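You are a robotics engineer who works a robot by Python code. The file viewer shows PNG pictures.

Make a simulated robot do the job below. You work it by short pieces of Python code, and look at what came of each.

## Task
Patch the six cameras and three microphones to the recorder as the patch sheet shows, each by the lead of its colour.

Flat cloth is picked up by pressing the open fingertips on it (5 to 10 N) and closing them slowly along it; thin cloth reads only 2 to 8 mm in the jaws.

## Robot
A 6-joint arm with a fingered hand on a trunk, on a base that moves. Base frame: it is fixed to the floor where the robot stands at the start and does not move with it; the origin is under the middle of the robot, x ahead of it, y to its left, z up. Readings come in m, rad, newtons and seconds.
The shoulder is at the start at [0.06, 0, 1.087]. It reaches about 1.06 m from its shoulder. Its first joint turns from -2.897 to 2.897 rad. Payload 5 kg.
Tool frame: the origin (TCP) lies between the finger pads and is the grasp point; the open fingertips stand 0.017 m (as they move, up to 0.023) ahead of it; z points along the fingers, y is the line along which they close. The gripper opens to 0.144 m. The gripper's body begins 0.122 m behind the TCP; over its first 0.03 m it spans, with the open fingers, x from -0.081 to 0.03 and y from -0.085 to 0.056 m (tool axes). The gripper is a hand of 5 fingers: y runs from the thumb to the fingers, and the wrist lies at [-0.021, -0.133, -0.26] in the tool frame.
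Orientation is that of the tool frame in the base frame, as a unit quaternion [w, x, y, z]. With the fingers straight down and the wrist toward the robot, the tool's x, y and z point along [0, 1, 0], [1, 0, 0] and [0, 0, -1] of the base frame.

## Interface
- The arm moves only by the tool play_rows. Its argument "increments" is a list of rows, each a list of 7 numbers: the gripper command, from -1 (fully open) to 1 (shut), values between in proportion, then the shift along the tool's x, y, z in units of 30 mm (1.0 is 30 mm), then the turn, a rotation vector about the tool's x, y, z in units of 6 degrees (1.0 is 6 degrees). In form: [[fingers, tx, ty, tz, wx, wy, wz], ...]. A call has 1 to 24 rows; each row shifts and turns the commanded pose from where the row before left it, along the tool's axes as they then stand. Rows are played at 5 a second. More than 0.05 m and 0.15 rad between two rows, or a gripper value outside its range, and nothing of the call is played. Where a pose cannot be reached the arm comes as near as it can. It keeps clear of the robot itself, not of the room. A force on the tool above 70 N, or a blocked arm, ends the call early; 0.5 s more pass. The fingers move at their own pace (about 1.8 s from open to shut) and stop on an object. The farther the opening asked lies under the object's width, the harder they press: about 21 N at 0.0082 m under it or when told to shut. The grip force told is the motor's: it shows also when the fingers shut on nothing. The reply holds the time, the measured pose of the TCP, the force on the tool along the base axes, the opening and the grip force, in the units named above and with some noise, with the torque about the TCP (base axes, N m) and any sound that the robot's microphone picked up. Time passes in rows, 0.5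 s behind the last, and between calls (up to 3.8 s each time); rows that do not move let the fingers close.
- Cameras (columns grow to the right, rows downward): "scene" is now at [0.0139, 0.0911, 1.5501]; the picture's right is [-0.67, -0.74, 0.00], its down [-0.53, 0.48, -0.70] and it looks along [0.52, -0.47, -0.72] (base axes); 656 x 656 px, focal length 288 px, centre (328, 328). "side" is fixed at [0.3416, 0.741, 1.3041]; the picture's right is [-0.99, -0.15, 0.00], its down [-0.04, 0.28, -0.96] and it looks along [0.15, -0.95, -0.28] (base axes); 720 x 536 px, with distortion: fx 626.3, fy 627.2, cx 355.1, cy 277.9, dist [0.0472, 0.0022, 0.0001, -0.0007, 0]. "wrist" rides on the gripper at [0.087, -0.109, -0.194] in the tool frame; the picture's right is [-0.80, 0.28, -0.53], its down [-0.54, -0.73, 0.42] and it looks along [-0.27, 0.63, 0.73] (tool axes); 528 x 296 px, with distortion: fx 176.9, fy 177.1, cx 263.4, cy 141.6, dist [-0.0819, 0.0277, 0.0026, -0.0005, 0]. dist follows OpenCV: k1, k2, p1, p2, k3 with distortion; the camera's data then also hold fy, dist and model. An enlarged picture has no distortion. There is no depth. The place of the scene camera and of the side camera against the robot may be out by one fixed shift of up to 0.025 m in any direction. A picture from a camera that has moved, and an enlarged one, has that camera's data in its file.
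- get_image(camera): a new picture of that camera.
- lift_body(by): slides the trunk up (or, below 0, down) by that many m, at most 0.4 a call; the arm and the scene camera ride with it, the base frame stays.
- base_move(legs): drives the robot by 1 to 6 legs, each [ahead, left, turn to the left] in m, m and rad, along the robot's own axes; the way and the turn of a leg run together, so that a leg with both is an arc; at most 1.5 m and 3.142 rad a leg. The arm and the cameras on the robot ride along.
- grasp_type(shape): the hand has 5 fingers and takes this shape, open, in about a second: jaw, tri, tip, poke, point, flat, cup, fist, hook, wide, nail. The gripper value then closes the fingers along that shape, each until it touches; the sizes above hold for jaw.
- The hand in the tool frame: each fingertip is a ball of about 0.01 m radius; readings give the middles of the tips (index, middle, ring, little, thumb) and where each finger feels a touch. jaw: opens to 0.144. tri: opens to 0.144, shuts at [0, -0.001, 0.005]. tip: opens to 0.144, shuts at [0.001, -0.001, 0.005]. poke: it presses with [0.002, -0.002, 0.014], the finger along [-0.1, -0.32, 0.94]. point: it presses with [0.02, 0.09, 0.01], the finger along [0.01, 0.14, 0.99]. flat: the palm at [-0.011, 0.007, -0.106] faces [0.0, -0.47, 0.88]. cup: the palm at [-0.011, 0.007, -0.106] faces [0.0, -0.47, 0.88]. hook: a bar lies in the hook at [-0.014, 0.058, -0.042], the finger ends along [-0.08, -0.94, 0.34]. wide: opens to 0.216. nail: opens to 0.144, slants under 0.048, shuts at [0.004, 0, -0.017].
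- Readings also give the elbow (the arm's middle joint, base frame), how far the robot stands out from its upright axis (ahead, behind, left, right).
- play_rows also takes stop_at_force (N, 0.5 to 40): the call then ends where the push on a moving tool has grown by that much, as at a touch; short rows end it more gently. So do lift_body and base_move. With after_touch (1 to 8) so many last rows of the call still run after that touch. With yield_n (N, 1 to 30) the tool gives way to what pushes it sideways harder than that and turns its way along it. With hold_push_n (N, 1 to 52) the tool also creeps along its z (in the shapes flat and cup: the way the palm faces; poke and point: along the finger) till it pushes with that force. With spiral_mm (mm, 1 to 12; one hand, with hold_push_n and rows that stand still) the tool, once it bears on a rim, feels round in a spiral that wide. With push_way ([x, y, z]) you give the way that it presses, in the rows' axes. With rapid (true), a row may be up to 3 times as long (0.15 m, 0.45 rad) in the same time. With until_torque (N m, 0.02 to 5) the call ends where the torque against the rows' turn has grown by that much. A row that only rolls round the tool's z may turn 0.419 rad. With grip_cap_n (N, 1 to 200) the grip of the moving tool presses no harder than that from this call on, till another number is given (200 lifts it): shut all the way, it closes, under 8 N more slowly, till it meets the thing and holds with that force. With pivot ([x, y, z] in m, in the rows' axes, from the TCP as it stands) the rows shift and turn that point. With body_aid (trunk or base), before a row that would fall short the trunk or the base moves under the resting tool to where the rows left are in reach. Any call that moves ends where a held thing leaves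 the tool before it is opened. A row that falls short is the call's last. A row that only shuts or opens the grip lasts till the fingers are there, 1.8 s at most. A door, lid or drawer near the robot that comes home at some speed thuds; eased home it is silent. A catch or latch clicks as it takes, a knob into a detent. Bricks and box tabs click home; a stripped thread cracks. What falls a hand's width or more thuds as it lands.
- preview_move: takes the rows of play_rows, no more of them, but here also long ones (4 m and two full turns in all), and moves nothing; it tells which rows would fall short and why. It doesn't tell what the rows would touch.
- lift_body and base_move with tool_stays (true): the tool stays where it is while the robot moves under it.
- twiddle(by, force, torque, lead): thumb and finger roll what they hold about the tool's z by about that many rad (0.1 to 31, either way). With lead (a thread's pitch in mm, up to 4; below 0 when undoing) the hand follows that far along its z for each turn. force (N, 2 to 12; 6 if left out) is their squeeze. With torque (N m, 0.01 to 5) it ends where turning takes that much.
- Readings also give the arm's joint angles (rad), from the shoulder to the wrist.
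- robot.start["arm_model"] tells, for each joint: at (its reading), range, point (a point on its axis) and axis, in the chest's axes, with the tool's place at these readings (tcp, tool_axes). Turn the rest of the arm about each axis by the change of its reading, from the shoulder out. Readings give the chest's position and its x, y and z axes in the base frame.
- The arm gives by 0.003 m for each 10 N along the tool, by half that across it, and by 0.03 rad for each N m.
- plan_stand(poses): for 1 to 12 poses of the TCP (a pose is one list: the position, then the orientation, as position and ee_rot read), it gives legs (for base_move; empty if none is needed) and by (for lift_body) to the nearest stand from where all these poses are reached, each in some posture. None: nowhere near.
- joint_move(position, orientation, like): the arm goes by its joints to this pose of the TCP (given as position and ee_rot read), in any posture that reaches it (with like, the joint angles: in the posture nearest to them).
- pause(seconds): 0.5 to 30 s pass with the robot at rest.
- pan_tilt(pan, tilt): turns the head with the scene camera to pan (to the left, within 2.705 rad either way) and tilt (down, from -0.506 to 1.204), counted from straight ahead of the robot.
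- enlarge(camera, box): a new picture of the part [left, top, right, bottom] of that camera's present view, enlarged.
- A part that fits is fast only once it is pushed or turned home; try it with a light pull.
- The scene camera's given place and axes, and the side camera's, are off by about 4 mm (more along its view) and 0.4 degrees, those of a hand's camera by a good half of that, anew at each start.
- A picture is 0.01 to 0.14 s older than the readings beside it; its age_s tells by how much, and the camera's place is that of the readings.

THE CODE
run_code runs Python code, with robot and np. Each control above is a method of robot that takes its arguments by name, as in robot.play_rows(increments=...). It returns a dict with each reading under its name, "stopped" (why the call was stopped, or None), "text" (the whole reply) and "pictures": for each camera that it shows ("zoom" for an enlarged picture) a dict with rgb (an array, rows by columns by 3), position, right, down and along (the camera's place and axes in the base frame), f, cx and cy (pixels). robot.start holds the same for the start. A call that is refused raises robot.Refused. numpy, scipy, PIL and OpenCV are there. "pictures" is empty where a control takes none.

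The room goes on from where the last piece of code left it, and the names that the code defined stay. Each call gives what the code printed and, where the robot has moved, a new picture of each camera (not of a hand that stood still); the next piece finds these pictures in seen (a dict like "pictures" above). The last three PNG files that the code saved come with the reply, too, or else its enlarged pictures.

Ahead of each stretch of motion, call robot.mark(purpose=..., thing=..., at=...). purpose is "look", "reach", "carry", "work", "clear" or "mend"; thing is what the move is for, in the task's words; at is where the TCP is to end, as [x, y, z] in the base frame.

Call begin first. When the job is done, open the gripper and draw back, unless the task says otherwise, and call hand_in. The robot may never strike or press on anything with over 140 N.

Request:
begin()

```text
The code runs in /workdir/runs/start0.
t: 0.0
position: [0.3996, 0.32, 1.2371]
ee_rot: [0.0, 0.707, 0.707, -0.001]
ft_force: [0.0, 0.6, 0.8]
ft_torque: [0.0, 0.01, 0.02]
opening: 0.1438
finger_force: 0.0
shape: jaw
fingertips: [[0.0094, 0.0807, 0.0053], [-0.0169, 0.0818, 0.0058], [-0.0393, 0.0837, -0.0002], [-0.0613, 0.0804, -0.026], [-0.0003, -0.0834, 0.0029]]
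joint angles: [-0.965, -0.241, 0.0, 1.765, -0.981, 1.497, 0.606]
elbow: [0.0351, -0.0378, 1.4418]
trunk travel left (down, up): [-0.496, 0.094]
robot x, y, heading: [0.0026, 0.001, 0.004]
stands out: [0.507, 0.319, 0.425, 0.319]
chest position: [-0.0012, 0.0005, 1.0863]
chest axes: [[1.0, 0.0, -0.0002], [0.0, 1.0, -0.001], [0.0002, 0.001, 1.0]]
head pan, tilt: [-0.733, 0.798]
at 0 s; pictures: scene, wrist, side
```

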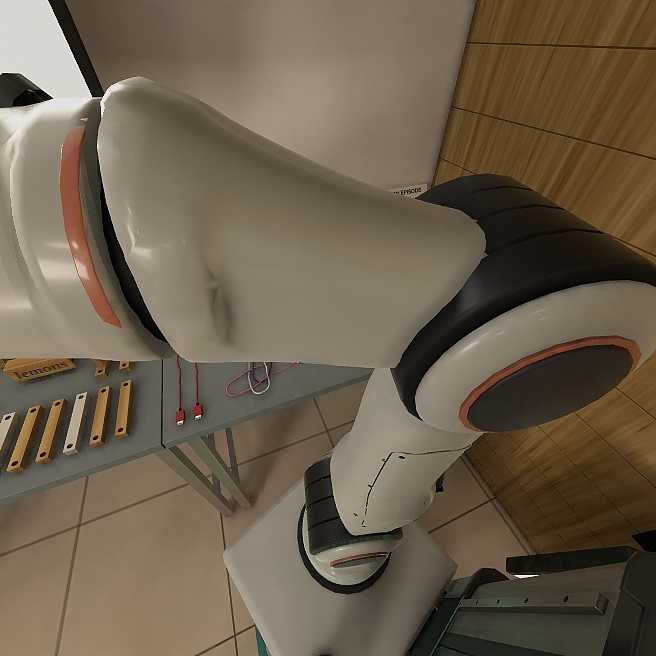

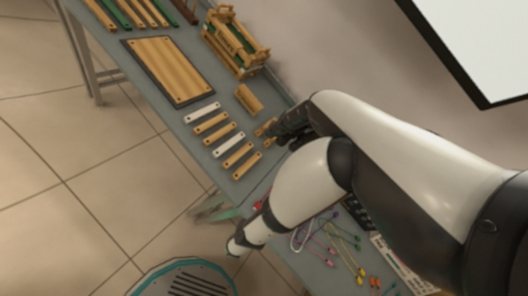

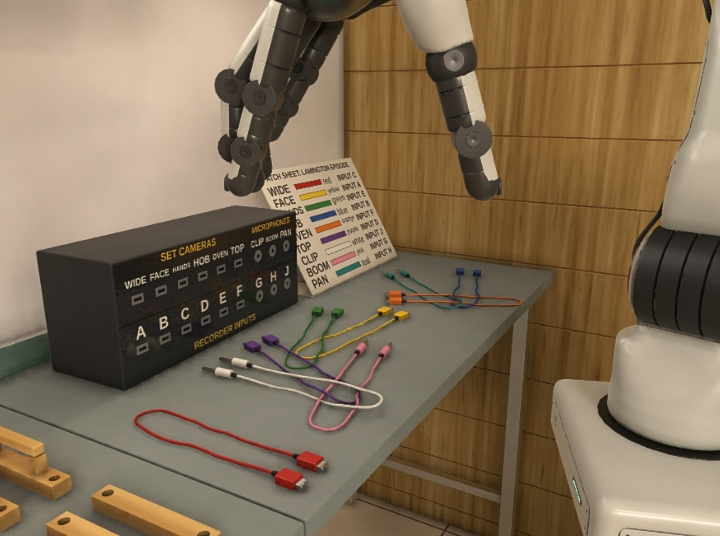

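```python
import json
from PIL import Image
print(robot.start.keys())
print({k:v for k,v in robot.start.items() if k not in('pictures','text')})
for k,v in robot.start['pictures'].items():
    print(k,{a:b for a,b in v.items() if a!='rgb'})
r=robot.enlarge(camera='side',box=[250,150,410,310]); Image.fromarray(r['pictures']['zoom']['rgb']).save('a.png')
r=robot.enlarge(camera='side',box=[110,195,310,395]); Image.fromarray(r['pictures']['zoom']['rgb']).save('b.png')
r=robot.enlarge(camera='side',box=[200,250,540,500]); Image.fromarray(r['pictures']['zoom']['rgb']).save('c.png')
print({a:b for a,b in r['pictures']['zoom'].items() if a!='rgb'}, r['pictures']['zoom']['rgb'].shape)
```

```text
dict_keys(['stopped', 'text', 't', 'position', 'ee_rot', 'ft_force', 'ft_torque', 'opening', 'finger_force', 'shape', 'fingertips', 'joint angles', 'elbow', 'trunk travel left (down, up)', 'robot x, y, heading', 'stands out', 'chest position', 'chest axes', 'head pan, tilt', 'pictures', 'arm_model'])
{'stopped': None, 't': 0.0, 'position': [0.3996, 0.32, 1.2371], 'ee_rot': [0.0, 0.707, 0.707, -0.001], 'ft_force': [0.0, 0.6, 0.8], 'ft_torque': [0.0, 0.01, 0.02], 'opening': 0.1438, 'finger_force': 0.0, 'shape': 'jaw', 'fingertips': [[0.0094, 0.0807, 0.0053], [-0.0169, 0.0818, 0.0058], [-0.0393, 0.0837, -0.0002], [-0.0613, 0.0804, -0.026], [-0.0003, -0.0834, 0.0029]], 'joint angles': [-0.965, -0.241, 0.0, 1.765, -0.981, 1.497, 0.606], 'elbow': [0.0351, -0.0378, 1.4418], 'trunk travel left (down, up)': [-0.496, 0.094], 'robot x, y, heading': [0.0026, 0.001, 0.004], 'stands out': [0.507, 0.319, 0.425, 0.319], 'chest position': [-0.0012, 0.0005, 1.0863], 'chest axes': [[1.0, 0.0, -0.0002], [0.0, 1.0, -0.001], [0.0002, 0.001, 1.0]], 'head pan, tilt': [-0.733, 0.798], 'arm_model': {'at': [-0.96552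, -0.24033, 0.0, 1.76418, -0.98122, 1.49802, 0.60493], 'range': [[-2.86234, 2.86234], [-1.46608, 2.05949], [0.0, 0.0], [0.03491, 2.56563], [-2.86234, 2.86234], [-2.86234, 2.86234], [-3.00197, 3.00197]], 'point': [[0.0599, -0.0009, -0.1714], [0.0598, -0.0011, 0.0003], [0.0454, -0.022, 0.1033], [0.0335, -0.0394, 0.3531], [0.1071, 0.0669, 0.3985], [0.2656, 0.296, 0.4119], [0.3077, 0.2961, 0.3559]], 'axis': [[0.0002, 0.001, -1.0], [-0.8224, 0.5689, 0.0004], [0.0, 0.0, 0.0], [-0.8224, 0.5689, 0.0004], [0.5683, 0.8214, 0.0479], [-0.0924, 0.7133, -0.6947], [0.6018, 0.0013, -0.7987]], 'slides': [False, False, False, False, False, False, False], 'tcp': [0.3989, 0.3177, 0.1517], 'tool_axes': [[-0.0001, 1.0, 0.0015], [1.0, 0.0001, -0.0001], [-0.0001, 0.0015, -1.0]]}}
scene {'position': array([0.0139, 0.0911, 1.5501]), 'right': array([-0.6691, -0.7432,  0.0009]), 'down': array([-0.5323,  0.4784, -0.6984]), 'along': array([ 0.5186, -0.4677, -0.7157]), 'f': 287.6, 'cx': 328.0, 'cy': 328.0, 'age_s': 0.03}
wrist {'position': array([0.2892, 0.4064, 1.4317]), 'right': array([ 0.2839, -0.797 ,  0.5332]), 'down': array([-0.7263, -0.5417, -0.4231]), 'along': array([ 0.6259, -0.2671, -0.7326]), 'f': 176.9, 'cx': 263.4, 'cy': 141.6, 'fy': 177.1, 'dist': array([-0.0819,  0.0277,  0.0026, -0.0005,  0.    ]), 'model': 'radial', 'age_s': 0.048}
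side {'position': array([0.3416, 0.741 , 1.3041]), 'right': array([-0.9881, -0.1536,  0.    ]), 'down': array([-0.043 ,  0.2767, -0.96  ]), 'along': array([ 0.1474, -0.9486, -0.28  ]), 'f': 626.3, 'cx': 355.1, 'cy': 277.9, 'fy': 627.2, 'dist': array([ 0.0472,  0.0022,  0.0001, -0.0007,  0.    ]), 'model': 'radial', 'age_s': 0.03}
{'position': array([0.3416, 0.741 , 1.3041]), 'right': array([-0.9881, -0.1536,  0.    ]), 'down': array([-0.043 ,  0.2767, -0.96  ]), 'along': array([ 0.1474, -0.9486, -0.28  ]), 'f': 1331.0, 'cx': 328.4, 'cy': 65.2, 'age_s': 0.03} (540, 720, 3)
at 0 s; pictures: a.png, b.png, c.png
```

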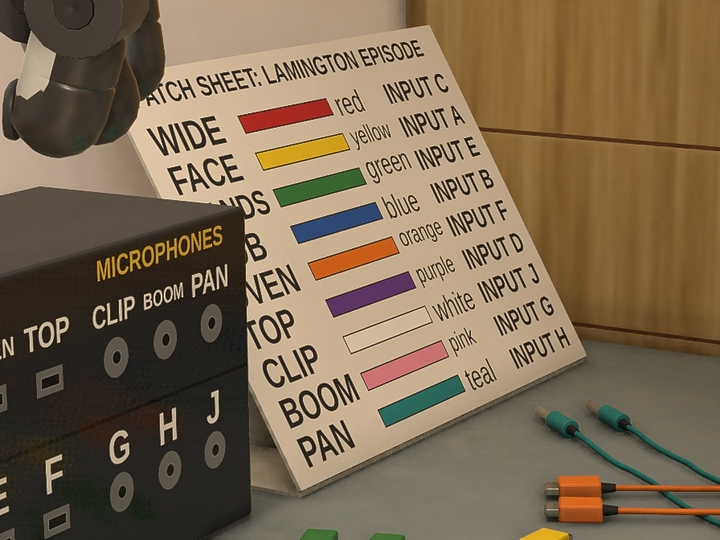

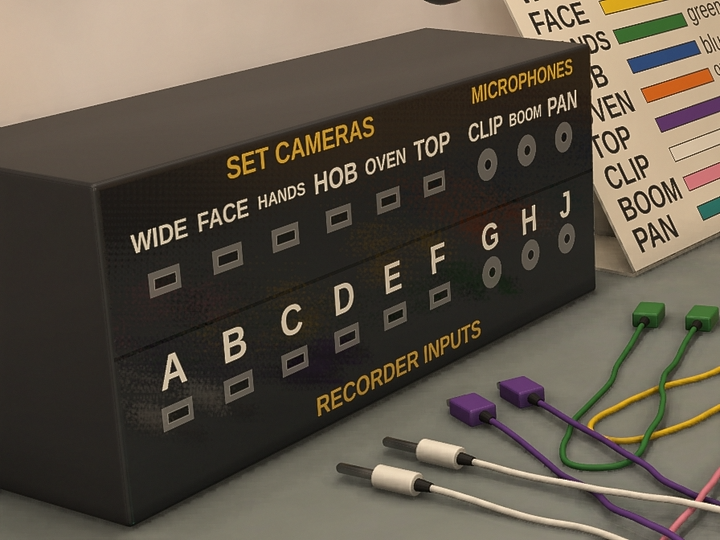

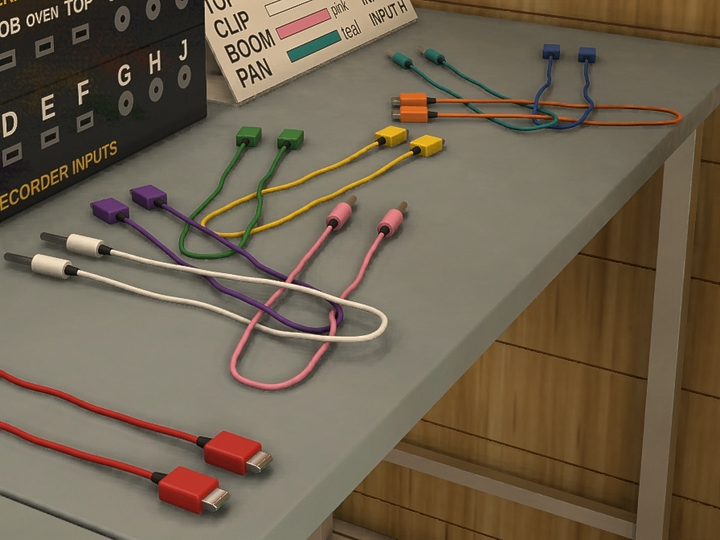

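```python
def zoom(cam,box,name=None):
    r=robot.enlarge(camera=cam,box=[int(b) for b in box]); z=r['pictures']['zoom']
    if name: Image.fromarray(z['rgb']).save(name)
    return z
z1=zoom('side',[255,435,345,505],'a.png')
z2=zoom('side',[120,270,220,370],'b.png')
z3=zoom('scene',[150,340,290,440],'c.png')
for z in (z1,z2,z3): print({a:b for a,b in z.items() if a!='rgb'}, z['rgb'].shape)
```

```text
{'position': array([0.3416, 0.741 , 1.3041]), 'right': array([-0.9881, -0.1536,  0.    ]), 'down': array([-0.043 ,  0.2767, -0.96  ]), 'along': array([ 0.1474, -0.9486, -0.28  ]), 'f': 4887.0, 'cx': 787.5, 'cy': -1218.5, 'age_s': 0.03} (540, 720, 3)
{'position': array([0.3416, 0.741 , 1.3041]), 'right': array([-0.9881, -0.1536,  0.    ]), 'down': array([-0.043 ,  0.2767, -0.96  ]), 'along': array([ 0.1474, -0.9486, -0.28  ]), 'f': 3399.1, 'cx': 1358.6, 'cy': 42.7, 'age_s': 0.03} (540, 720, 3)
{'position': array([0.0139, 0.0911, 1.5501]), 'right': array([-0.6691, -0.7432,  0.0009]), 'down': array([-0.5323,  0.4784, -0.6984]), 'along': array([ 0.5186, -0.4677, -0.7157]), 'f': 1347.8, 'cx': 834.1, 'cy': 37.5, 'age_s': 0.03} (656, 656, 3)
at 0 s; pictures: a.png, b.png, c.png
```

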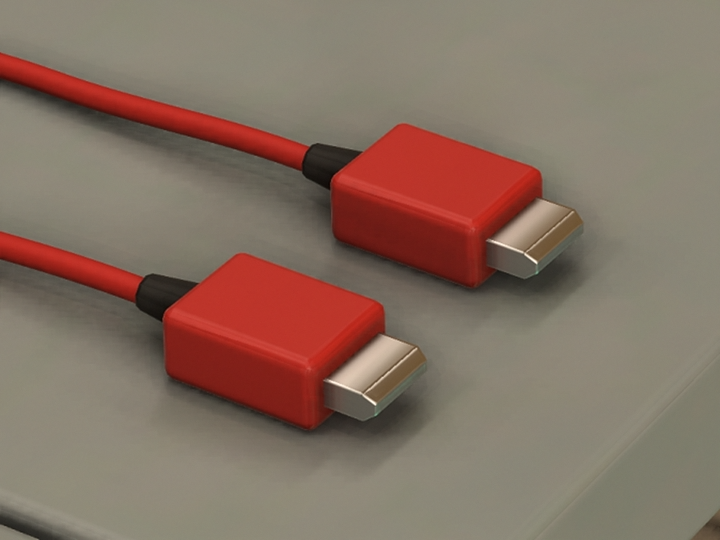

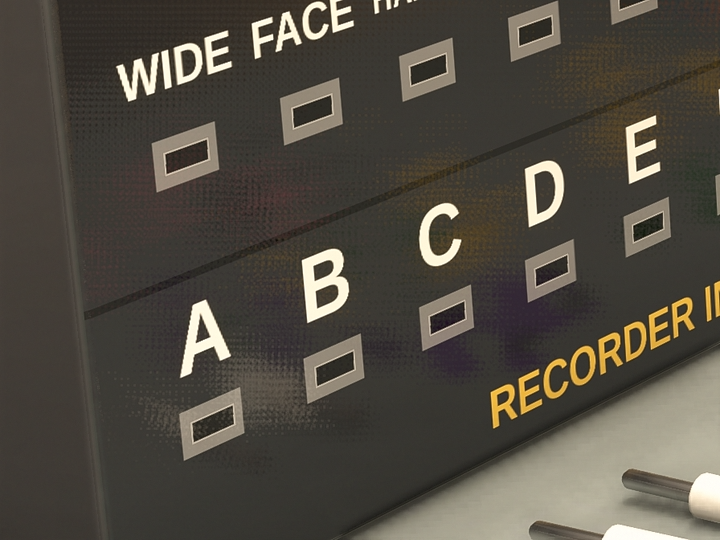

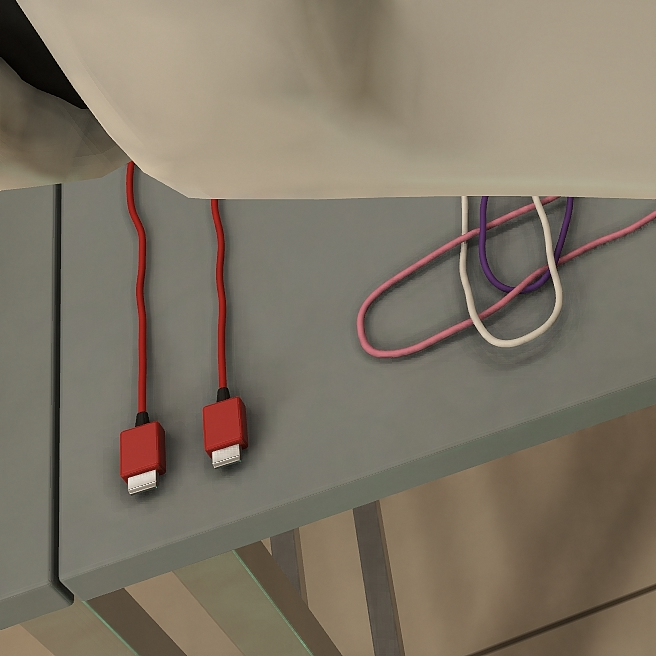

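```python
import cv2
from scipy.spatial.transform import Rotation as Rot
np.set_printoptions(precision=4,suppress=True,linewidth=160)
def ray(c,u,v):
    if 'dist' in c and c.get('dist') is not None:
        K=np.array([[c['f'],0,c['cx']],[0,c.get('fy',c['f']),c['cy']],[0,0,1.]])
        x,y=cv2.undistortPoints(np.array([[[u,v]]],float),K,np.array(c['dist'],float)).ravel()
    else: x=(u-c['cx'])/c['f']; y=(v-c['cy'])/c['f']
    d=x*np.array(c['right'])+y*np.array(c['down'])+np.array(c['along'])
    return np.array(c['position'],float), d/np.linalg.norm(d)
def proj(c,P):
    d=np.array(P,float)-np.array(c['position'])
    x,y,z=d@np.array(c['right']),d@np.array(c['down']),d@np.array(c['along'])
    x=x/z;y=y/z
    if 'dist' in c and c.get('dist') is not None:
        k1,k2,p1,p2,k3=c['dist']; r2=x*x+y*y; s=1+k1*r2+k2*r2**2+k3*r2**3
        x,y=x*s+2*p1*x*y+p2*(r2+2*x*x), y*s+p1*(r2+2*y*y)+2*p2*x*y
    return np.stack([c['f']*x+c['cx'],c.get('fy',c['f'])*y+c['cy']],-1)
def tri(rays):
    A=np.zeros((3,3));b=np.zeros(3)
    for o,d in rays:
        M=np.eye(3)-np.outer(d,d);A+=M;b+=M@o
    p=np.linalg.solve(A,b)
    return p,[float(np.linalg.norm(np.cross(p-o,d))) for o,d in rays]
def onz(c,u,v,z):
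    o,d=ray(c,u,v); return o+d*(z-o[2])/d[2]
print(tri([ray(z1,275,310),ray(z3,141,450)]))
print(tri([ray(z1,437,178),ray(z3,223,421)]))
S0=robot.start['pictures']
for k in S0: Image.fromarray(S0[k]['rgb']).save(k+'0.png')
w1=zoom('wrist',[250,180,470,296],'a.png')
w2=zoom('wrist',[270,190,390,296],'b.png')
z4=zoom('side',[200,0,520,240],'c.png')
```

```text
(array([0.512 , 0.1345, 0.8881]), [6.150121620827717e-05, 6.150121620855737e-05])
(array([0.4975, 0.0952, 0.8881]), [0.0013190241965473617, 0.001319024196547317])
at 0 s; pictures: a.png, b.png, c.png
```

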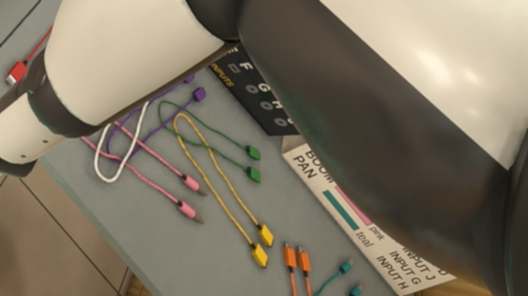

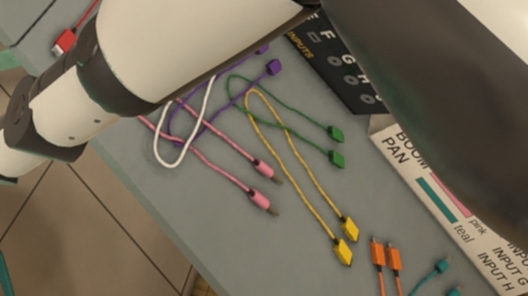

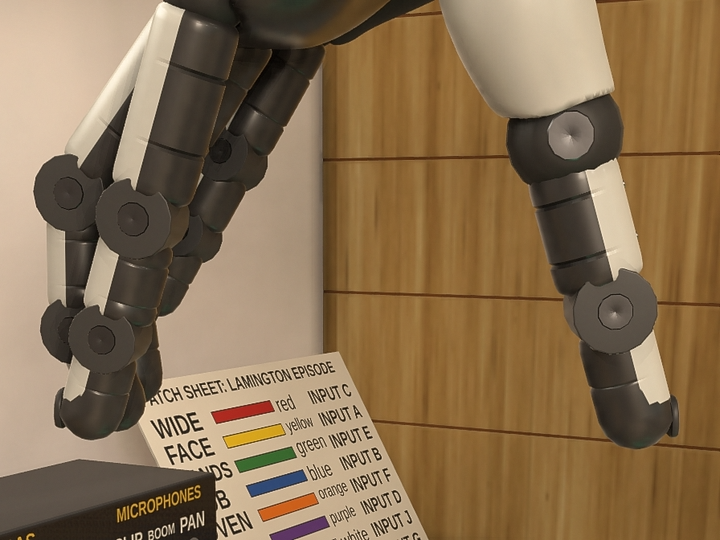

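```python
sd=S0['side']
zt=0.876
for n,(u,v) in dict(boxFL=(125,388),boxFR=(297,302),boxBL=(52,368),tblcorner=(306,524),tblfar=(553,270),sheetL=(313,297),sheetR=(397,256)).items():
    print(n,onz(sd,u,v,zt))
def ortho(c,x0,x1,y0,y1,z,res=0.001):
    # picture: up = +x, left = +y
    xs=np.arange(x1,x0,-res); ys=np.arange(y1,y0,-res)
    X,Y=np.meshgrid(xs,ys,indexing='ij')
    P=np.stack([X,Y,np.full_like(X,z)],-1)
    uv=proj(c,P).astype(np.float32)
    return cv2.remap(c['rgb'],uv[...,0],uv[...,1],cv2.INTER_CUBIC)
zA=zoom('side',[110,240,560,520])
im=ortho(zA,0.0,1.0,-0.9,0.3,0.88)
im=im.copy()
for x in np.arange(0,1.01,0.1): cv2.line(im,(0,int((1-x)*1000)),(1200,int((1-x)*1000)),(255,255,255),1); cv2.putText(im,'%.1f'%x,(2,int((1-x)*1000)-2),0,0.5,(255,255,0),1)
for y in np.arange(-0.9,0.31,0.1): cv2.line(im,(int((0.3-y)*1000),0),(int((0.3-y)*1000),1000),(255,255,255),1); cv2.putText(im,'%.1f'%y,(int((0.3-y)*1000)+2,12),0,0.5,(255,255,0),1)
Image.fromarray(im).save('a.png')
```

```text
boxFL [ 0.8202 -0.0676  0.876 ]
boxFR [ 0.6623 -0.507   0.876 ]
boxBL [ 0.9726 -0.1189  0.876 ]
tblcorner [0.4774 0.1982 0.876 ]
tblfar [ 0.0811 -0.8573  0.876 ]
sheetL [ 0.6358 -0.5463  0.876 ]
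sheetR [ 0.4854 -0.9412  0.876 ]
at 0 s; pictures: a.png
```

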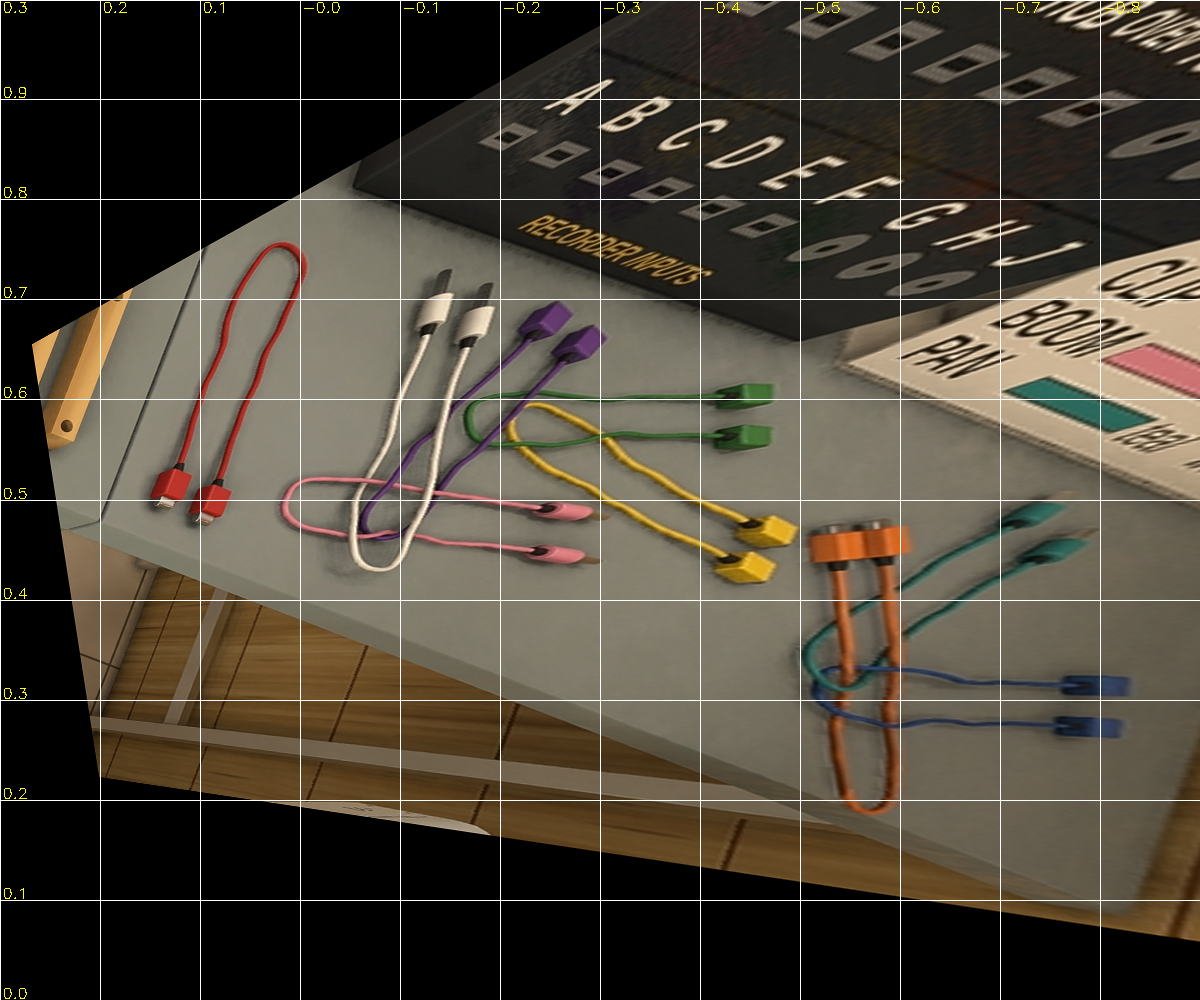

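```python
zp=zoom('side',[110,205,305,395],'a.png')
zc1=zoom('side',[275,335,395,435],'b.png')
zc2=zoom('side',[375,255,530,320],'c.png')
import os; print(os.cpu_count())
import importlib
for m in ['numba','matplotlib','skimage','torch','mujoco']:
    print(m, importlib.util.find_spec(m) is not None)
```

```text
2
numba False
matplotlib False
skimage False
torch False
mujoco True
at 0 s; pictures: a.png, b.png, c.png
```

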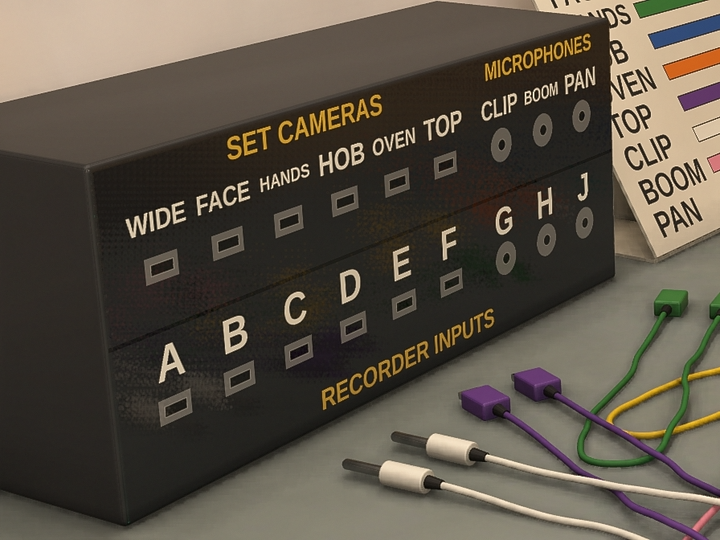

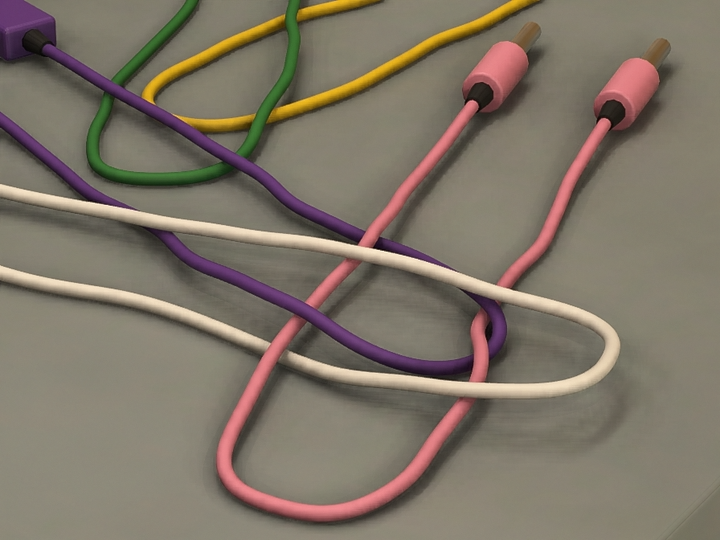

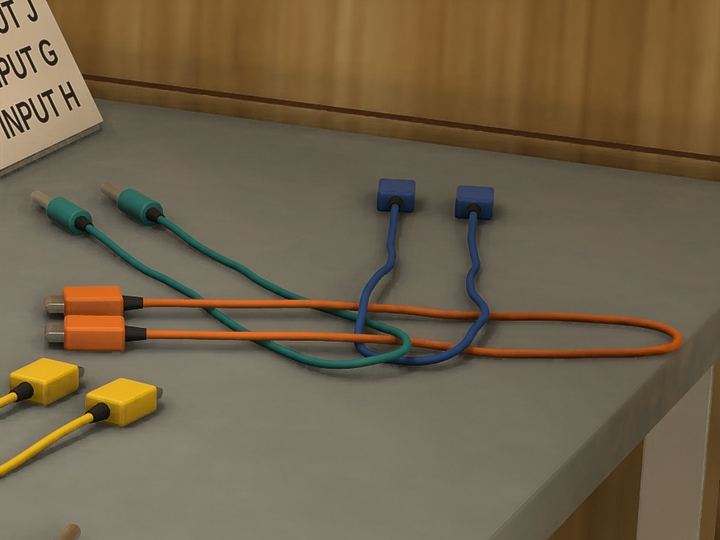

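```python
def planeview(c,O,U,V,u0,u1,v0,v1,res):
    us=u0+np.arange(int(round((u1-u0)/res)))*res; vs=v1-np.arange(int(round((v1-v0)/res)))*res
    UU,VV=np.meshgrid(us,vs)
    P=np.array(O)+UU[...,None]*np.array(U)+VV[...,None]*np.array(V)
    uv=proj(c,P).astype(np.float32)
    return cv2.remap(c['rgb'],uv[...,0],uv[...,1],cv2.INTER_CUBIC)
FL=onz(zp,127,524,0.876); FR=onz(zp,615,278,0.876); print(FL,FR,np.linalg.norm(FR-FL))
U=(FR-FL)/np.linalg.norm(FR-FL); Z=np.array([0,0,1.]); N=np.cross(Z,U); print(U,N,np.degrees(np.arctan2(N[1],N[0])))
im=planeview(zp,FL,U,Z,-0.02,0.5,-0.01,0.21,0.0004)
Image.fromarray(im).save('a.png')
# red plug corners
for n,(u,v) in dict(a=(163,312),b=(243,251),c=(386,303),d=(312,368)).items(): print(n,onz(z1,u,v,0.8881))
def vert(c,u,v,P0):
    o,d=ray(c,u,v); t=((P0[:2]-o[:2])@d[:2])/(d[:2]@d[:2]); return o+t*d
print(vert(z1,313,432,onz(z1,312,368,0.8881)))
zw=zoom('side',[195,345,255,385],'b.png')
```

```text
[ 0.8169 -0.0611  0.876 ] [ 0.659  -0.5024  0.876 ] 0.46873923828463326
[-0.3368 -0.9416  0.    ] [ 0.9416 -0.3368  0.    ] -19.682553348108673
a [0.528  0.1375 0.8881]
b [0.5205 0.1205 0.8881]
c [0.4962 0.1303 0.8881]
d [0.503  0.1477 0.8881]
[0.5032 0.1477 0.8775]
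at 0 s; pictures: a.png, b.png
```

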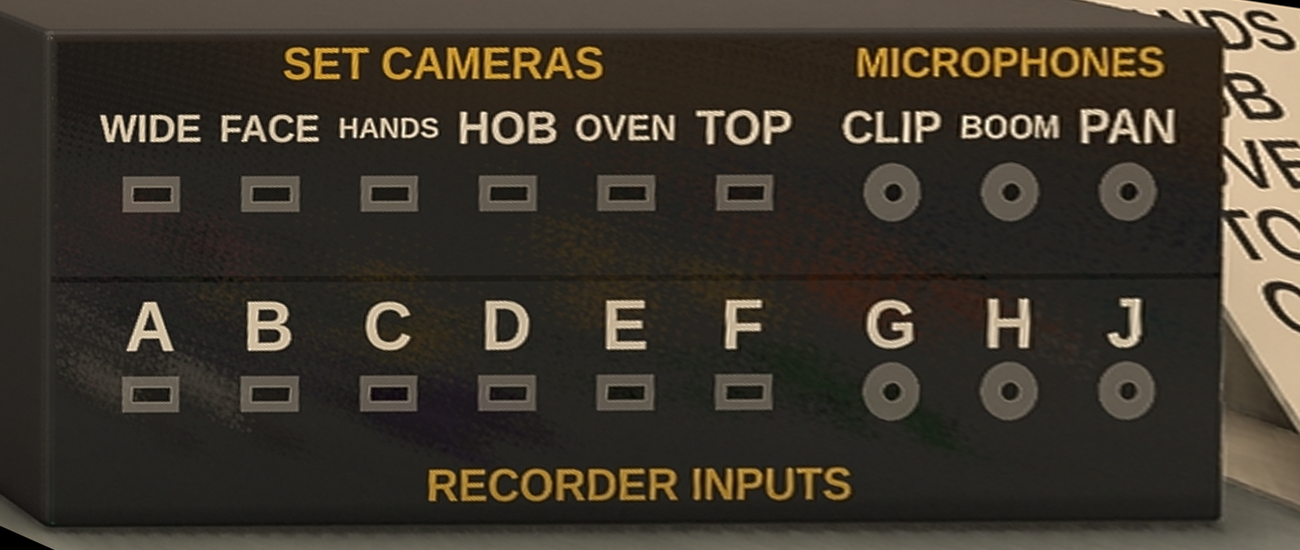

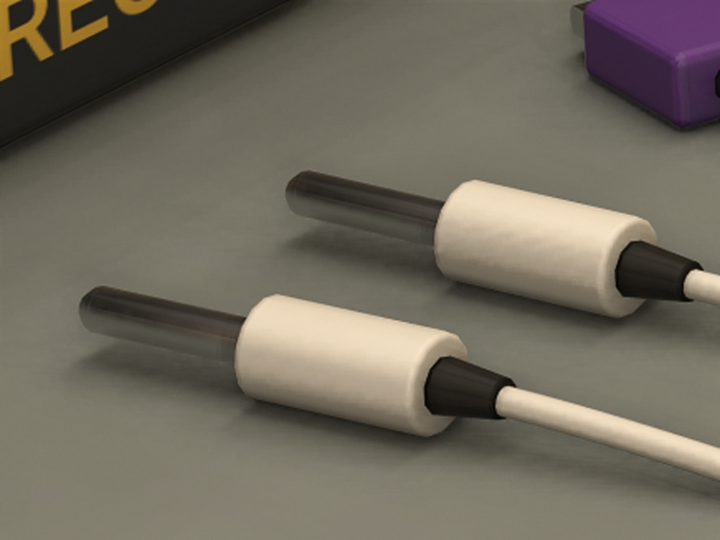

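```python
LOG=[]
def Rq(q): return Rot.from_quat([q[1],q[2],q[3],q[0]]).as_matrix()
def qR(R):
    x,y,z,w=Rot.from_matrix(R).as_quat(); return [w,x,y,z]
class St: pass
st=St()
def upd(r):
    st.r=r; st.p=np.array(r['position']); st.R=Rq(r['ee_rot']); st.q=np.array(r['joint angles']); st.chest=np.array(r['chest position']); st.CA=np.array(r['chest axes']).T
    LOG.append({k:v for k,v in r.items() if k not in('pictures','arm_model')})
    return r
upd(robot.start)
zh0=zoom('side',[200,0,520,240])
zh0a=zoom('side',[205,60,325,210])
zh0b=zoom('side',[420,100,530,210])
r=robot.get_image(camera='wrist'); print(r.keys()); print(r['text'])
robot.mark(purpose='reach',thing='white lead plug',at=[0.68,-0.13,0.885])
r=upd(robot.grasp_type(shape='nail')); print(r['text'])
zh1=zoom('side',[200,0,520,240],'a.png')
zw1=zoom('wrist',[140,20,420,296],'b.png')
```

```text
dict_keys(['stopped', 'text', 'taken', 'pictures'])
taken
t: 0.9
position: [0.3998, 0.3191, 1.2378]
ee_rot: [0.0, 0.708, 0.707, -0.001]
ft_force: [-0.6, 0.3, 0.0]
ft_torque: [0.01, -0.01, -0.04]
opening: 0.1402
finger_force: 0.1
shape: nail
fingertips: [[0.0002, 0.076, 0.0064], [-0.0132, -0.0047, -0.0607], [-0.0376, -0.0107, -0.0752], [-0.0524, -0.0127, -0.0799], [-0.0003, -0.0834, 0.0029]]
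joint angles: [-0.965, -0.239, 0.0, 1.761, -0.983, 1.501, 0.604]
elbow: [0.0351, -0.0378, 1.4418]
trunk travel left (down, up): [-0.496, 0.094]
robot x, y, heading: [0.0026, 0.001, 0.004]
stands out: [0.489, 0.319, 0.425, 0.319]
chest position: [-0.0013, 0.0005, 1.0863]
chest axes: [[1.0, 0.0, -0.0001], [0.0, 1.0, -0.001], [0.0001, 0.001, 1.0]]
head pan, tilt: [-0.733, 0.798]
at 1 s; pictures: scene, wrist, side, a.png, b.png
```

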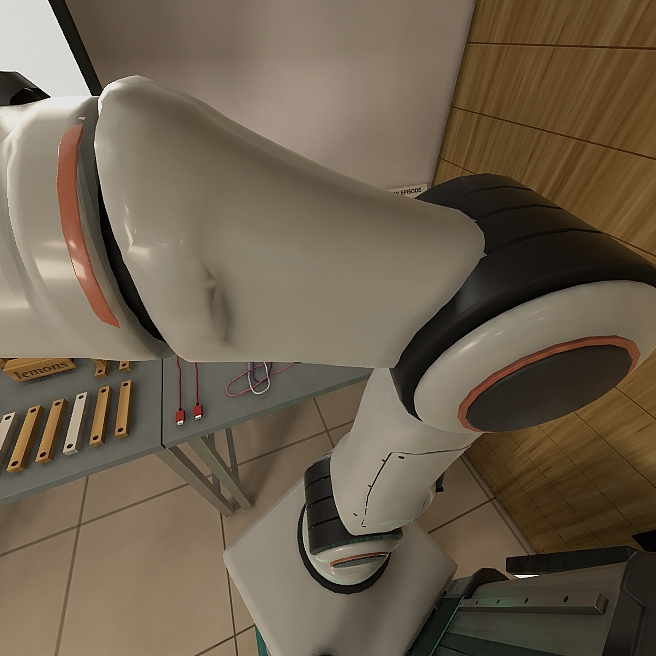

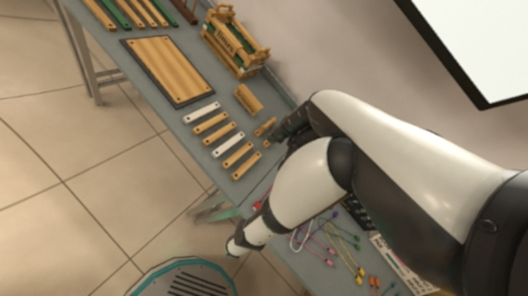

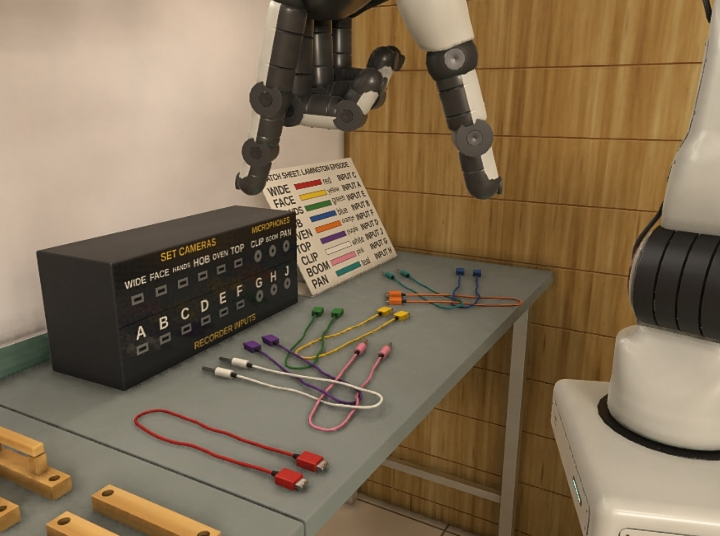

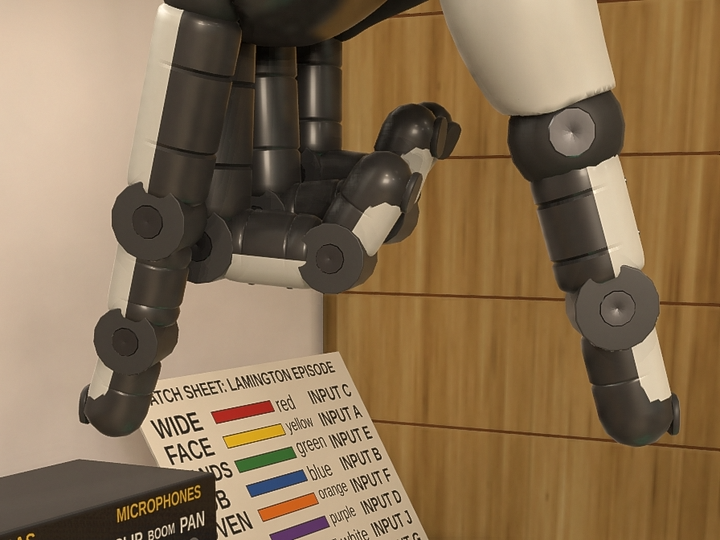

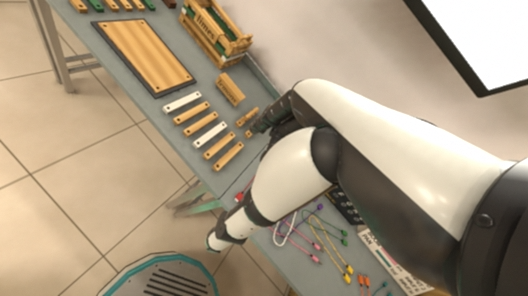

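```python
AM=robot.start['arm_model']
JI=[0,1,3,4,5,6]
A_at=np.array(AM['at']);A_pt=np.array(AM['point']);A_ax=np.array(AM['axis']);A_rg=np.array(AM['range'])
A_tcp=np.array(AM['tcp']);A_R=np.array(AM['tool_axes']).T
def rv(v): return Rot.from_rotvec(v).as_matrix()
def fk(q,chest=None,CA=None,full=False):
    chest=st.chest if chest is None else chest; CA=st.CA if CA is None else CA
    R=CA.copy();t=np.array(chest,float);pts=[];axs=[]
    for i in JI:
        a=A_ax[i]/np.linalg.norm(A_ax[i]);p=A_pt[i]
        pts.append(R@p+t);axs.append(R@a)
        Ri=rv(a*(q[i]-A_at[i]));t=R@(p-Ri@p)+t;R=R@Ri
    P=R@A_tcp+t;RR=R@A_R
    return (P,RR,np.array(pts),np.array(axs)) if full else (P,RR)
def ik(P,R,q0,chest=None,CA=None,it=60):
    q=np.array(q0,float)
    for k in range(it):
        p,r,pts,axs=fk(q,chest,CA,True)
        e=np.r_[P-p,0.3*Rot.from_matrix(R@r.T).as_rotvec()]
        if np.linalg.norm(e)<1e-4:break
        J=np.r_[np.cross(axs,p-pts).T,0.3*axs.T]
        dq=J.T@np.linalg.solve(J@J.T+1e-4*np.eye(6),e)
        m=np.abs(dq).max()
        if m>0.3:dq*=0.3/m
        q[JI]+=dq;q=np.clip(q,A_rg[:,0],A_rg[:,1])
    return q,np.linalg.norm(e)
def Rg(yaw,tilt):
    f=np.radians(yaw);t=np.radians(tilt)
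    x=np.array([np.cos(f)*np.cos(t),np.sin(f)*np.cos(t),np.sin(t)]);z=np.array([np.cos(f)*np.sin(t),np.sin(f)*np.sin(t),-np.cos(t)])
    return np.stack([x,np.cross(z,x),z],1)
print(fk(st.q),st.p)
def track(q,P0,y0,t0,P1,y1,t1,chest=None,CA=None,n=15):
    worst=0
    for s in np.linspace(0,1,n+1)[1:]:
        q,e=ik(np.array(P0)+(np.array(P1)-np.array(P0))*s,Rg(y0+(y1-y0)*s,t0+(t1-t0)*s),q,chest,CA);worst=max(worst,e)
    return q,worst
PL=dict(red=(0.512,0.134,160),white=(0.688,-0.13,-20),purple=(0.655,-0.275,-45),green=(0.563,-0.44,-90),yellow=(0.432,-0.44,-112),pink=(0.445,-0.255,-95),orange=(0.455,-0.53,0),teal=(0.45,-0.745,-60),blue=(0.273,-0.78,-92))
for dz in (0,0.09,-0.15):
  ch=st.chest+[0,0,dz]; print('dz',dz)
  Pm=np.array([0.65,-0.2,1.0])
  q0,e=ik(st.p,st.R,st.q,ch)
  qm,e=track(q0,st.p,90,0,Pm,-20,15,ch);print('mid',qm,round(e,4))
  for n,(x,y,f) in PL.items():
    q,e=track(qm,Pm,-20,15,[x,y,0.87],f,15,ch);print(n,q,round(e,4))
  for u in (0.04,0.43):
    for h in (0.052,0.132):
      q,e=track(qm,Pm,-20,15,FL+U*u-N*0.02+Z*(h-0.012),-20,15,ch);print(u,h,q,round(e,4))
```

```text
(array([0.3981, 0.3182, 1.2385]), array([[ 0.0018,  1.    ,  0.0002],
       [ 1.    , -0.0018,  0.0002],
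       [ 0.0002,  0.0002, -1.    ]])) [0.3998 0.3191 1.2378]
dz 0
mid [ 0.0794  0.3978  0.      1.6452 -1.1542  1.3895  1.8664] 0.0
red [ 0.0425  0.434   0.      1.9636  0.5594  1.1493 -2.0826] 0.0001
white [-0.0437  0.662   0.      1.5839 -1.1551  1.2995  2.1356] 0.0001
purple [ 0.1856  0.7797  0.      1.3787 -1.1396  1.5221  2.1231] 0.0
green [ 0.5039  1.0749  0.      0.8479 -1.2193  2.1105  2.0591] 0.0
yellow [ 0.6561  0.8623  0.      1.2323 -1.037   2.0094  2.3792] 0.0
pink [ 0.3267  0.577   0.      1.7284 -0.8913  1.7462  2.6073] 0.0
orange [ 0.9089  0.4578  0.      1.9252 -1.2121  0.265   1.747 ] 0.0001
teal [ 0.915   1.2642  0.      0.4996 -1.1579  1.5428  1.5087] 0.0001
blue [ 1.1043  1.4822  0.      0.0955 -1.3579  2.0467  1.4469] 0.0133
0.04 0.052 [-0.0925  0.8811  0.      1.0797 -1.1828  1.6004  1.8497] 0.0
0.04 0.132 [-0.0925  0.8149  0.      0.9946 -1.2313  1.7535  1.6856] 0.0
0.43 0.052 [ 0.4981  0.7048  0.      1.3835 -1.0972  1.0292  1.721 ] 0.0
0.43 0.132 [ 0.4981  0.621   0.      1.3144 -1.0587  1.1604  1.546 ] 0.0
dz 0.09
mid [ 0.0793  0.5129  0.      1.7156 -1.164   1.228   2.0697] 0.0
red [ 0.0425  0.6222  0.      1.9539 -1.8887 -1.0193  1.4663] 0.065
white [-0.0437  0.819   0.      1.5736 -1.1756  1.1769  2.3005] 0.0001
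purple [ 0.1856  0.926   0.      1.3681 -1.1224  1.3919  2.2658] 0.0
green [ 0.5039  1.2071  0.      0.8315 -1.1316  1.9589  2.1972] 0.0
yellow [ 0.6561  1.0028  0.      1.2209 -0.9501  1.8382  2.5123] 0.0
pink [ 0.3267  0.7438  0.      1.7187 -0.8209  1.5529  2.7447] 0.0
orange [ 0.9089  0.6421  0.      1.9151 -1.9879  0.2571  2.545 ] 0.0001
teal [ 0.915   1.4026  0.      0.4623 -1.1423  1.4459  1.6155] 0.0001
blue [ 1.1044  1.6027  0.      0.0861 -1.2868  1.9195  1.5822] 0.0148
0.04 0.052 [-0.0925  0.9976  0.      1.1036 -1.1568  1.4649  1.9992] 0.0
0.04 0.132 [-0.0925  0.892   0.      1.0859 -1.1786  1.5835  1.868 ] 0.0
0.43 0.052 [ 0.4981  0.8349  0.      1.4034 -1.1678  0.9138  1.9112] 0.0
0.43 0.132 [ 0.4981  0.7175  0.      1.3886 -1.1038  1.0147  1.7425] 0.0
dz -0.15
mid [ 0.0794  0.3079  0.      1.3971 -1.2213  1.7162  1.5039] 0.0
red [ 0.0426  0.2062  0.      1.8561  0.3344  1.437  -1.9091] 0.0001
white [-0.0437  0.4792  0.      1.4738 -1.1791  1.5698  1.8215] 0.0001
purple [ 0.1857  0.6176  0.      1.2599 -1.2302  1.8114  1.8211] 0.0
green [ 0.5039  0.9861  0.      0.6396 -1.5837  2.5797  1.5832] 0.0001
yellow [ 0.6561  0.7152  0.      1.1023 -1.3262  2.4349  2.006 ] 0.0
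pink [ 0.3268  0.3786  0.      1.6212 -1.1082  2.1599  2.2872] 0.0
orange [ 0.909   0.2353  0.      1.818  -0.6124  0.5461  0.9668] 0.0
teal [ 0.9151  1.3204  0.      0.0349 -1.3031  1.9558  1.0685] 0.012
blue [ 1.1036  1.164   0.      0.3349 -1.3795  2.1042  1.38  ] 0.0301
0.04 0.052 [-0.0924  0.7955  0.      0.857  -1.3058  1.9213  1.506 ] 0.0
0.04 0.132 [-0.0924  0.858   0.      0.5542 -1.4772  2.2005  1.196 ] 0.0
0.43 0.052 [ 0.4981  0.5772  0.      1.2101 -1.0481  1.2977  1.3881] 0.0
0.43 0.132 [ 0.4981  0.5698  0.      1.0271 -1.0675  1.4861  1.1934] 0.0
at 1 s; pictures: none, as the robot has not moved
```

```python
from scipy.interpolate import CubicSpline, PchipInterpolator
from scipy.optimize import least_squares
def T2W(v,p=None,R=None): return (st.p if p is None else p)+np.array(v)@(st.R if R is None else R).T
def W2T(P,p=None,R=None): return (np.array(P)-(st.p if p is None else p))@(st.R if R is None else R)
def gcmd(w): return float(np.clip(1-2*w/0.144,-1,1))
def eul(R):
    # yaw, tilt, roll (deg):  R = Rg(yaw,tilt) @ Rx(roll)
    x=R[:,0]; yaw=np.degrees(np.arctan2(x[1],x[0])); tilt=np.degrees(np.arcsin(x[2]))
    M=Rg(yaw,tilt).T@R; return np.array([yaw,tilt,np.degrees(np.arctan2(M[2,1],M[1,1]))])
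def Re(e): return Rg(e[0],e[1])@rv([np.radians(e[2]),0,0])
st.cp=np.array([0.3997,0.3196,1.2375]); st.cR=Rg(90,0); st.g=-1.0
def path(wps,vmax=0.035,wmax=0.11,ease=True,n=None):
    # wps: list of (pos, euler); starts from commanded pose; returns list of poses
    e0=eul(st.cR); e0[0]+=360*np.round((wps[0][1][0]-e0[0])/360) if abs(wps[0][1][0]-e0[0])>200 else 0
    X=[np.r_[st.cp,e0]]+[np.r_[p,e] for p,e in wps]; X=np.array(X)
    def cost(D): return np.maximum(np.linalg.norm(D[:,:3],axis=1)/vmax,np.radians(np.linalg.norm(D[:,3:],axis=1))/wmax)
    s=np.r_[0,np.cumsum(cost(np.diff(X,axis=0))+1e-6)]
    f=PchipInterpolator(s,X,axis=0); ss=np.linspace(0,s[-1],600); XX=f(ss)
    L=np.r_[0,np.cumsum(cost(np.diff(XX,axis=0))+1e-9)]
    m=int(np.ceil(L[-1]+(2.0 if ease else 0))) if n is None else n; m=max(m,1)
    w=np.ones(m)
    if ease and m>=4: w[0]=0.4;w[1]=0.8;w[-2]=0.65;w[-1]=0.25
    tt=np.cumsum(w)/w.sum()*L[-1]
    Y=f(np.interp(tt,L,ss))
    return [(y[:3],Re(y[3:])) for y in Y]
def rows_of(poses,g):
    p,R=st.cp,st.cR; rows=[]
    gs=g if hasattr(g,'__len__') else [g]*len(poses)
    for (P,Q),gg in zip(poses,gs):
        t=R.T@(P-p)/0.03; w=Rot.from_matrix(R.T@Q).as_rotvec()/np.radians(6)
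        rows.append([float(gg)]+[float(a) for a in t]+[float(a) for a in w]); p,R=P,Q
    return rows
def jcheck(poses,verbose=False):
    q=st.q.copy(); mx=0; we=0
    for P,Q in poses:
        q2,e=ik(P,Q,q); mx=max(mx,np.abs(q2-q).max()); we=max(we,e); q=q2
        if verbose: print(P,eul(Q),q,round(e,4))
    return dict(n=len(poses),maxstep=round(mx,3),err=round(we,4),q=q)
def play(poses,g=None,**kw):
    g=st.g if g is None else g
    gs=list(g) if hasattr(g,'__len__') else [g]*len(poses)
    i=0
    while i<len(poses):
        ch=poses[i:i+24]; rows=rows_of(ch,gs[i:i+24])
        r=upd(robot.play_rows(increments=rows,**kw)); st.g=gs[i:i+24][-1]
        st.cp,st.cR=ch[-1][0].copy(),ch[-1][1].copy()
        if r['stopped']:
            print('STOPPED:',r['stopped']); st.cp,st.cR=st.p.copy(),st.R.copy(); break
        i+=24
    return r
def show(r=None):
    r=st.r if r is None else r
    print('t',r['t'],'p',st.p,'eul',eul(st.R).round(2),'dp(mm)',((st.p-st.cp)*1000).round(1),'F',r['ft_force'],'T',r['ft_torque'],'open',r['opening'],'ff',r['finger_force'])
    print('  tips',r['fingertips'][0],r['fingertips'][4],'q',st.q,'chest',st.chest)
    for k in r:
        if k not in robot.start and k!='pictures': print('  ',k,':',r[k])
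poses=path([([0.55,0.03,1.13],[20,10,0]),([0.66,-0.222,0.96],[-45,20,0])],vmax=0.04,wmax=0.125)
print(jcheck(poses,True))
print(robot.preview_move(increments=rows_of(poses,0.5))['text'])
# check side camera against the fingertips at the start
p0=np.array(robot.start['position']);R0=Rq(robot.start['ee_rot'])
im=zh0['rgb'].copy()
for t in robot.start['fingertips']:
    P=T2W(t,p0,R0);uv=proj(zh0,P);rr=0.01*zh0['f']/((P-zh0['position'])@zh0['along'])
    cv2.circle(im,(int(uv[0]),int(uv[1])),int(rr),(0,255,0),1)
Image.fromarray(im).save('a.png')
```

```text
[0.4061 0.3081 1.2348] [87.3093  0.3697  0.    ] [-0.9399 -0.2419  0.      1.7729 -0.9873  1.499   0.6305] 0.0
[0.4187 0.2852 1.229 ] [81.9285  1.1128  0.    ] [-0.8922 -0.255   0.      1.7995 -1.0004  1.5039  0.6836] 0.0
[0.4343 0.2568 1.2209] [75.2034  2.0483  0.    ] [-0.8309 -0.2664  0.      1.8303 -1.0149  1.5065  0.7512] 0.0
[0.4495 0.2286 1.2121] [68.4794  2.9912 -0.    ] [-0.7683 -0.2719  0.      1.8578 -1.0278  1.5056  0.8206] 0.0
[0.4645 0.2005 1.2025] [61.7563  3.9413  0.    ] [-0.7049 -0.2711  0.      1.8819 -1.0395  1.5018  0.8924] 0.0
[0.4791 0.1726 1.1922] [55.0343  4.8985 -0.    ] [-0.6416 -0.2637  0.      1.9021 -1.0506  1.4956  0.9669] 0.0
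[0.4934 0.1449 1.1814] [48.3132  5.8627 -0.    ] [-0.579  -0.2495  0.      1.918  -1.0614  1.4881  1.0443] 0.0
[0.5074 0.1173 1.1699] [41.5932  6.8337  0.    ] [-0.5176 -0.2285  0.      1.9291 -1.0725  1.4801  1.1246] 0.0
[0.521  0.0899 1.158 ] [34.8741  7.8115 -0.    ] [-0.4581 -0.2004  0.      1.9349 -1.0838  1.4726  1.2074] 0.0
[0.5343 0.0628 1.1456] [28.156  8.796  0.   ] [-0.4007 -0.1656  0.      1.9349 -1.0957  1.4666  1.2922] 0.0
[0.5473 0.0358 1.1328] [21.4388  9.7869  0.    ] [-0.3457 -0.1241  0.      1.9286 -1.108   1.4631  1.3783] 0.0
[0.5599 0.0089 1.1194] [14.7227 10.7847 -0.    ] [-0.2931 -0.076   0.      1.9158 -1.1205  1.4623  1.4654] 0.0
[ 0.5723 -0.0177  1.105 ] [ 8.0077 11.7905  0.    ] [-0.243  -0.0212  0.      1.8969 -1.1326  1.4639  1.5537] 0.0
[ 0.5844 -0.0442  1.0895] [ 1.294  12.8041  0.    ] [-0.1953  0.0402  0.      1.8709 -1.1443  1.4687  1.6419] 0.0
[ 0.5962 -0.0705  1.073 ] [-5.4186 13.8254 -0.    ] [-0.1499  0.1079  0.      1.8371 -1.1552  1.4775  1.7287] 0.0
[ 0.6078 -0.0966  1.0557] [-12.1301  14.8542   0.    ] [-0.1066  0.1815  0.      1.7945 -1.1651  1.4913  1.8126] 0.0
[ 0.619  -0.1225  1.0375] [-18.8404  15.8905   0.    ] [-0.0653  0.2608  0.      1.7423 -1.1738  1.5108  1.8921] 0.0
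[ 0.63   -0.1483  1.0186] [-25.5496  16.934    0.    ] [-0.0258  0.3457  0.      1.6795 -1.1815  1.5369  1.9657] 0.0
[ 0.6406 -0.1739  0.999 ] [-32.2577  17.9846   0.    ] [ 0.0122  0.4359  0.      1.6048 -1.1886  1.5707  2.032 ] 0.0
[ 0.651  -0.1993  0.9787] [-38.9646  19.0423   0.    ] [ 0.0488  0.5319  0.      1.5168 -1.1958  1.6132  2.0895] 0.0
[ 0.6575 -0.2157  0.9652] [-43.3236  19.7334   0.    ] [ 0.0721  0.5978  0.      1.4512 -1.2012  1.6463  2.1213] 0.0
[ 0.66  -0.222  0.96 ] [-45.  20.  -0.] [ 0.0809  0.6239  0.      1.4241 -1.2035  1.6604  2.1322] 0.0
{'n': 22, 'maxstep': np.float64(0.096), 'err': np.float64(0.0), 'q': array([ 0.0809,  0.6239,  0.    ,  1.4241, -1.2035,  1.6604,  2.1322])}
every row is in reach
fingertips at the last pose, as now bent (base frame): [[0.608, -0.278, 0.955], [0.64, -0.196, 1.013], [0.624, -0.172, 1.019], [0.616, -0.159, 1.018], [0.719, -0.165, 0.957]]
at 1 s; pictures: scene, wrist, side, a.png
```

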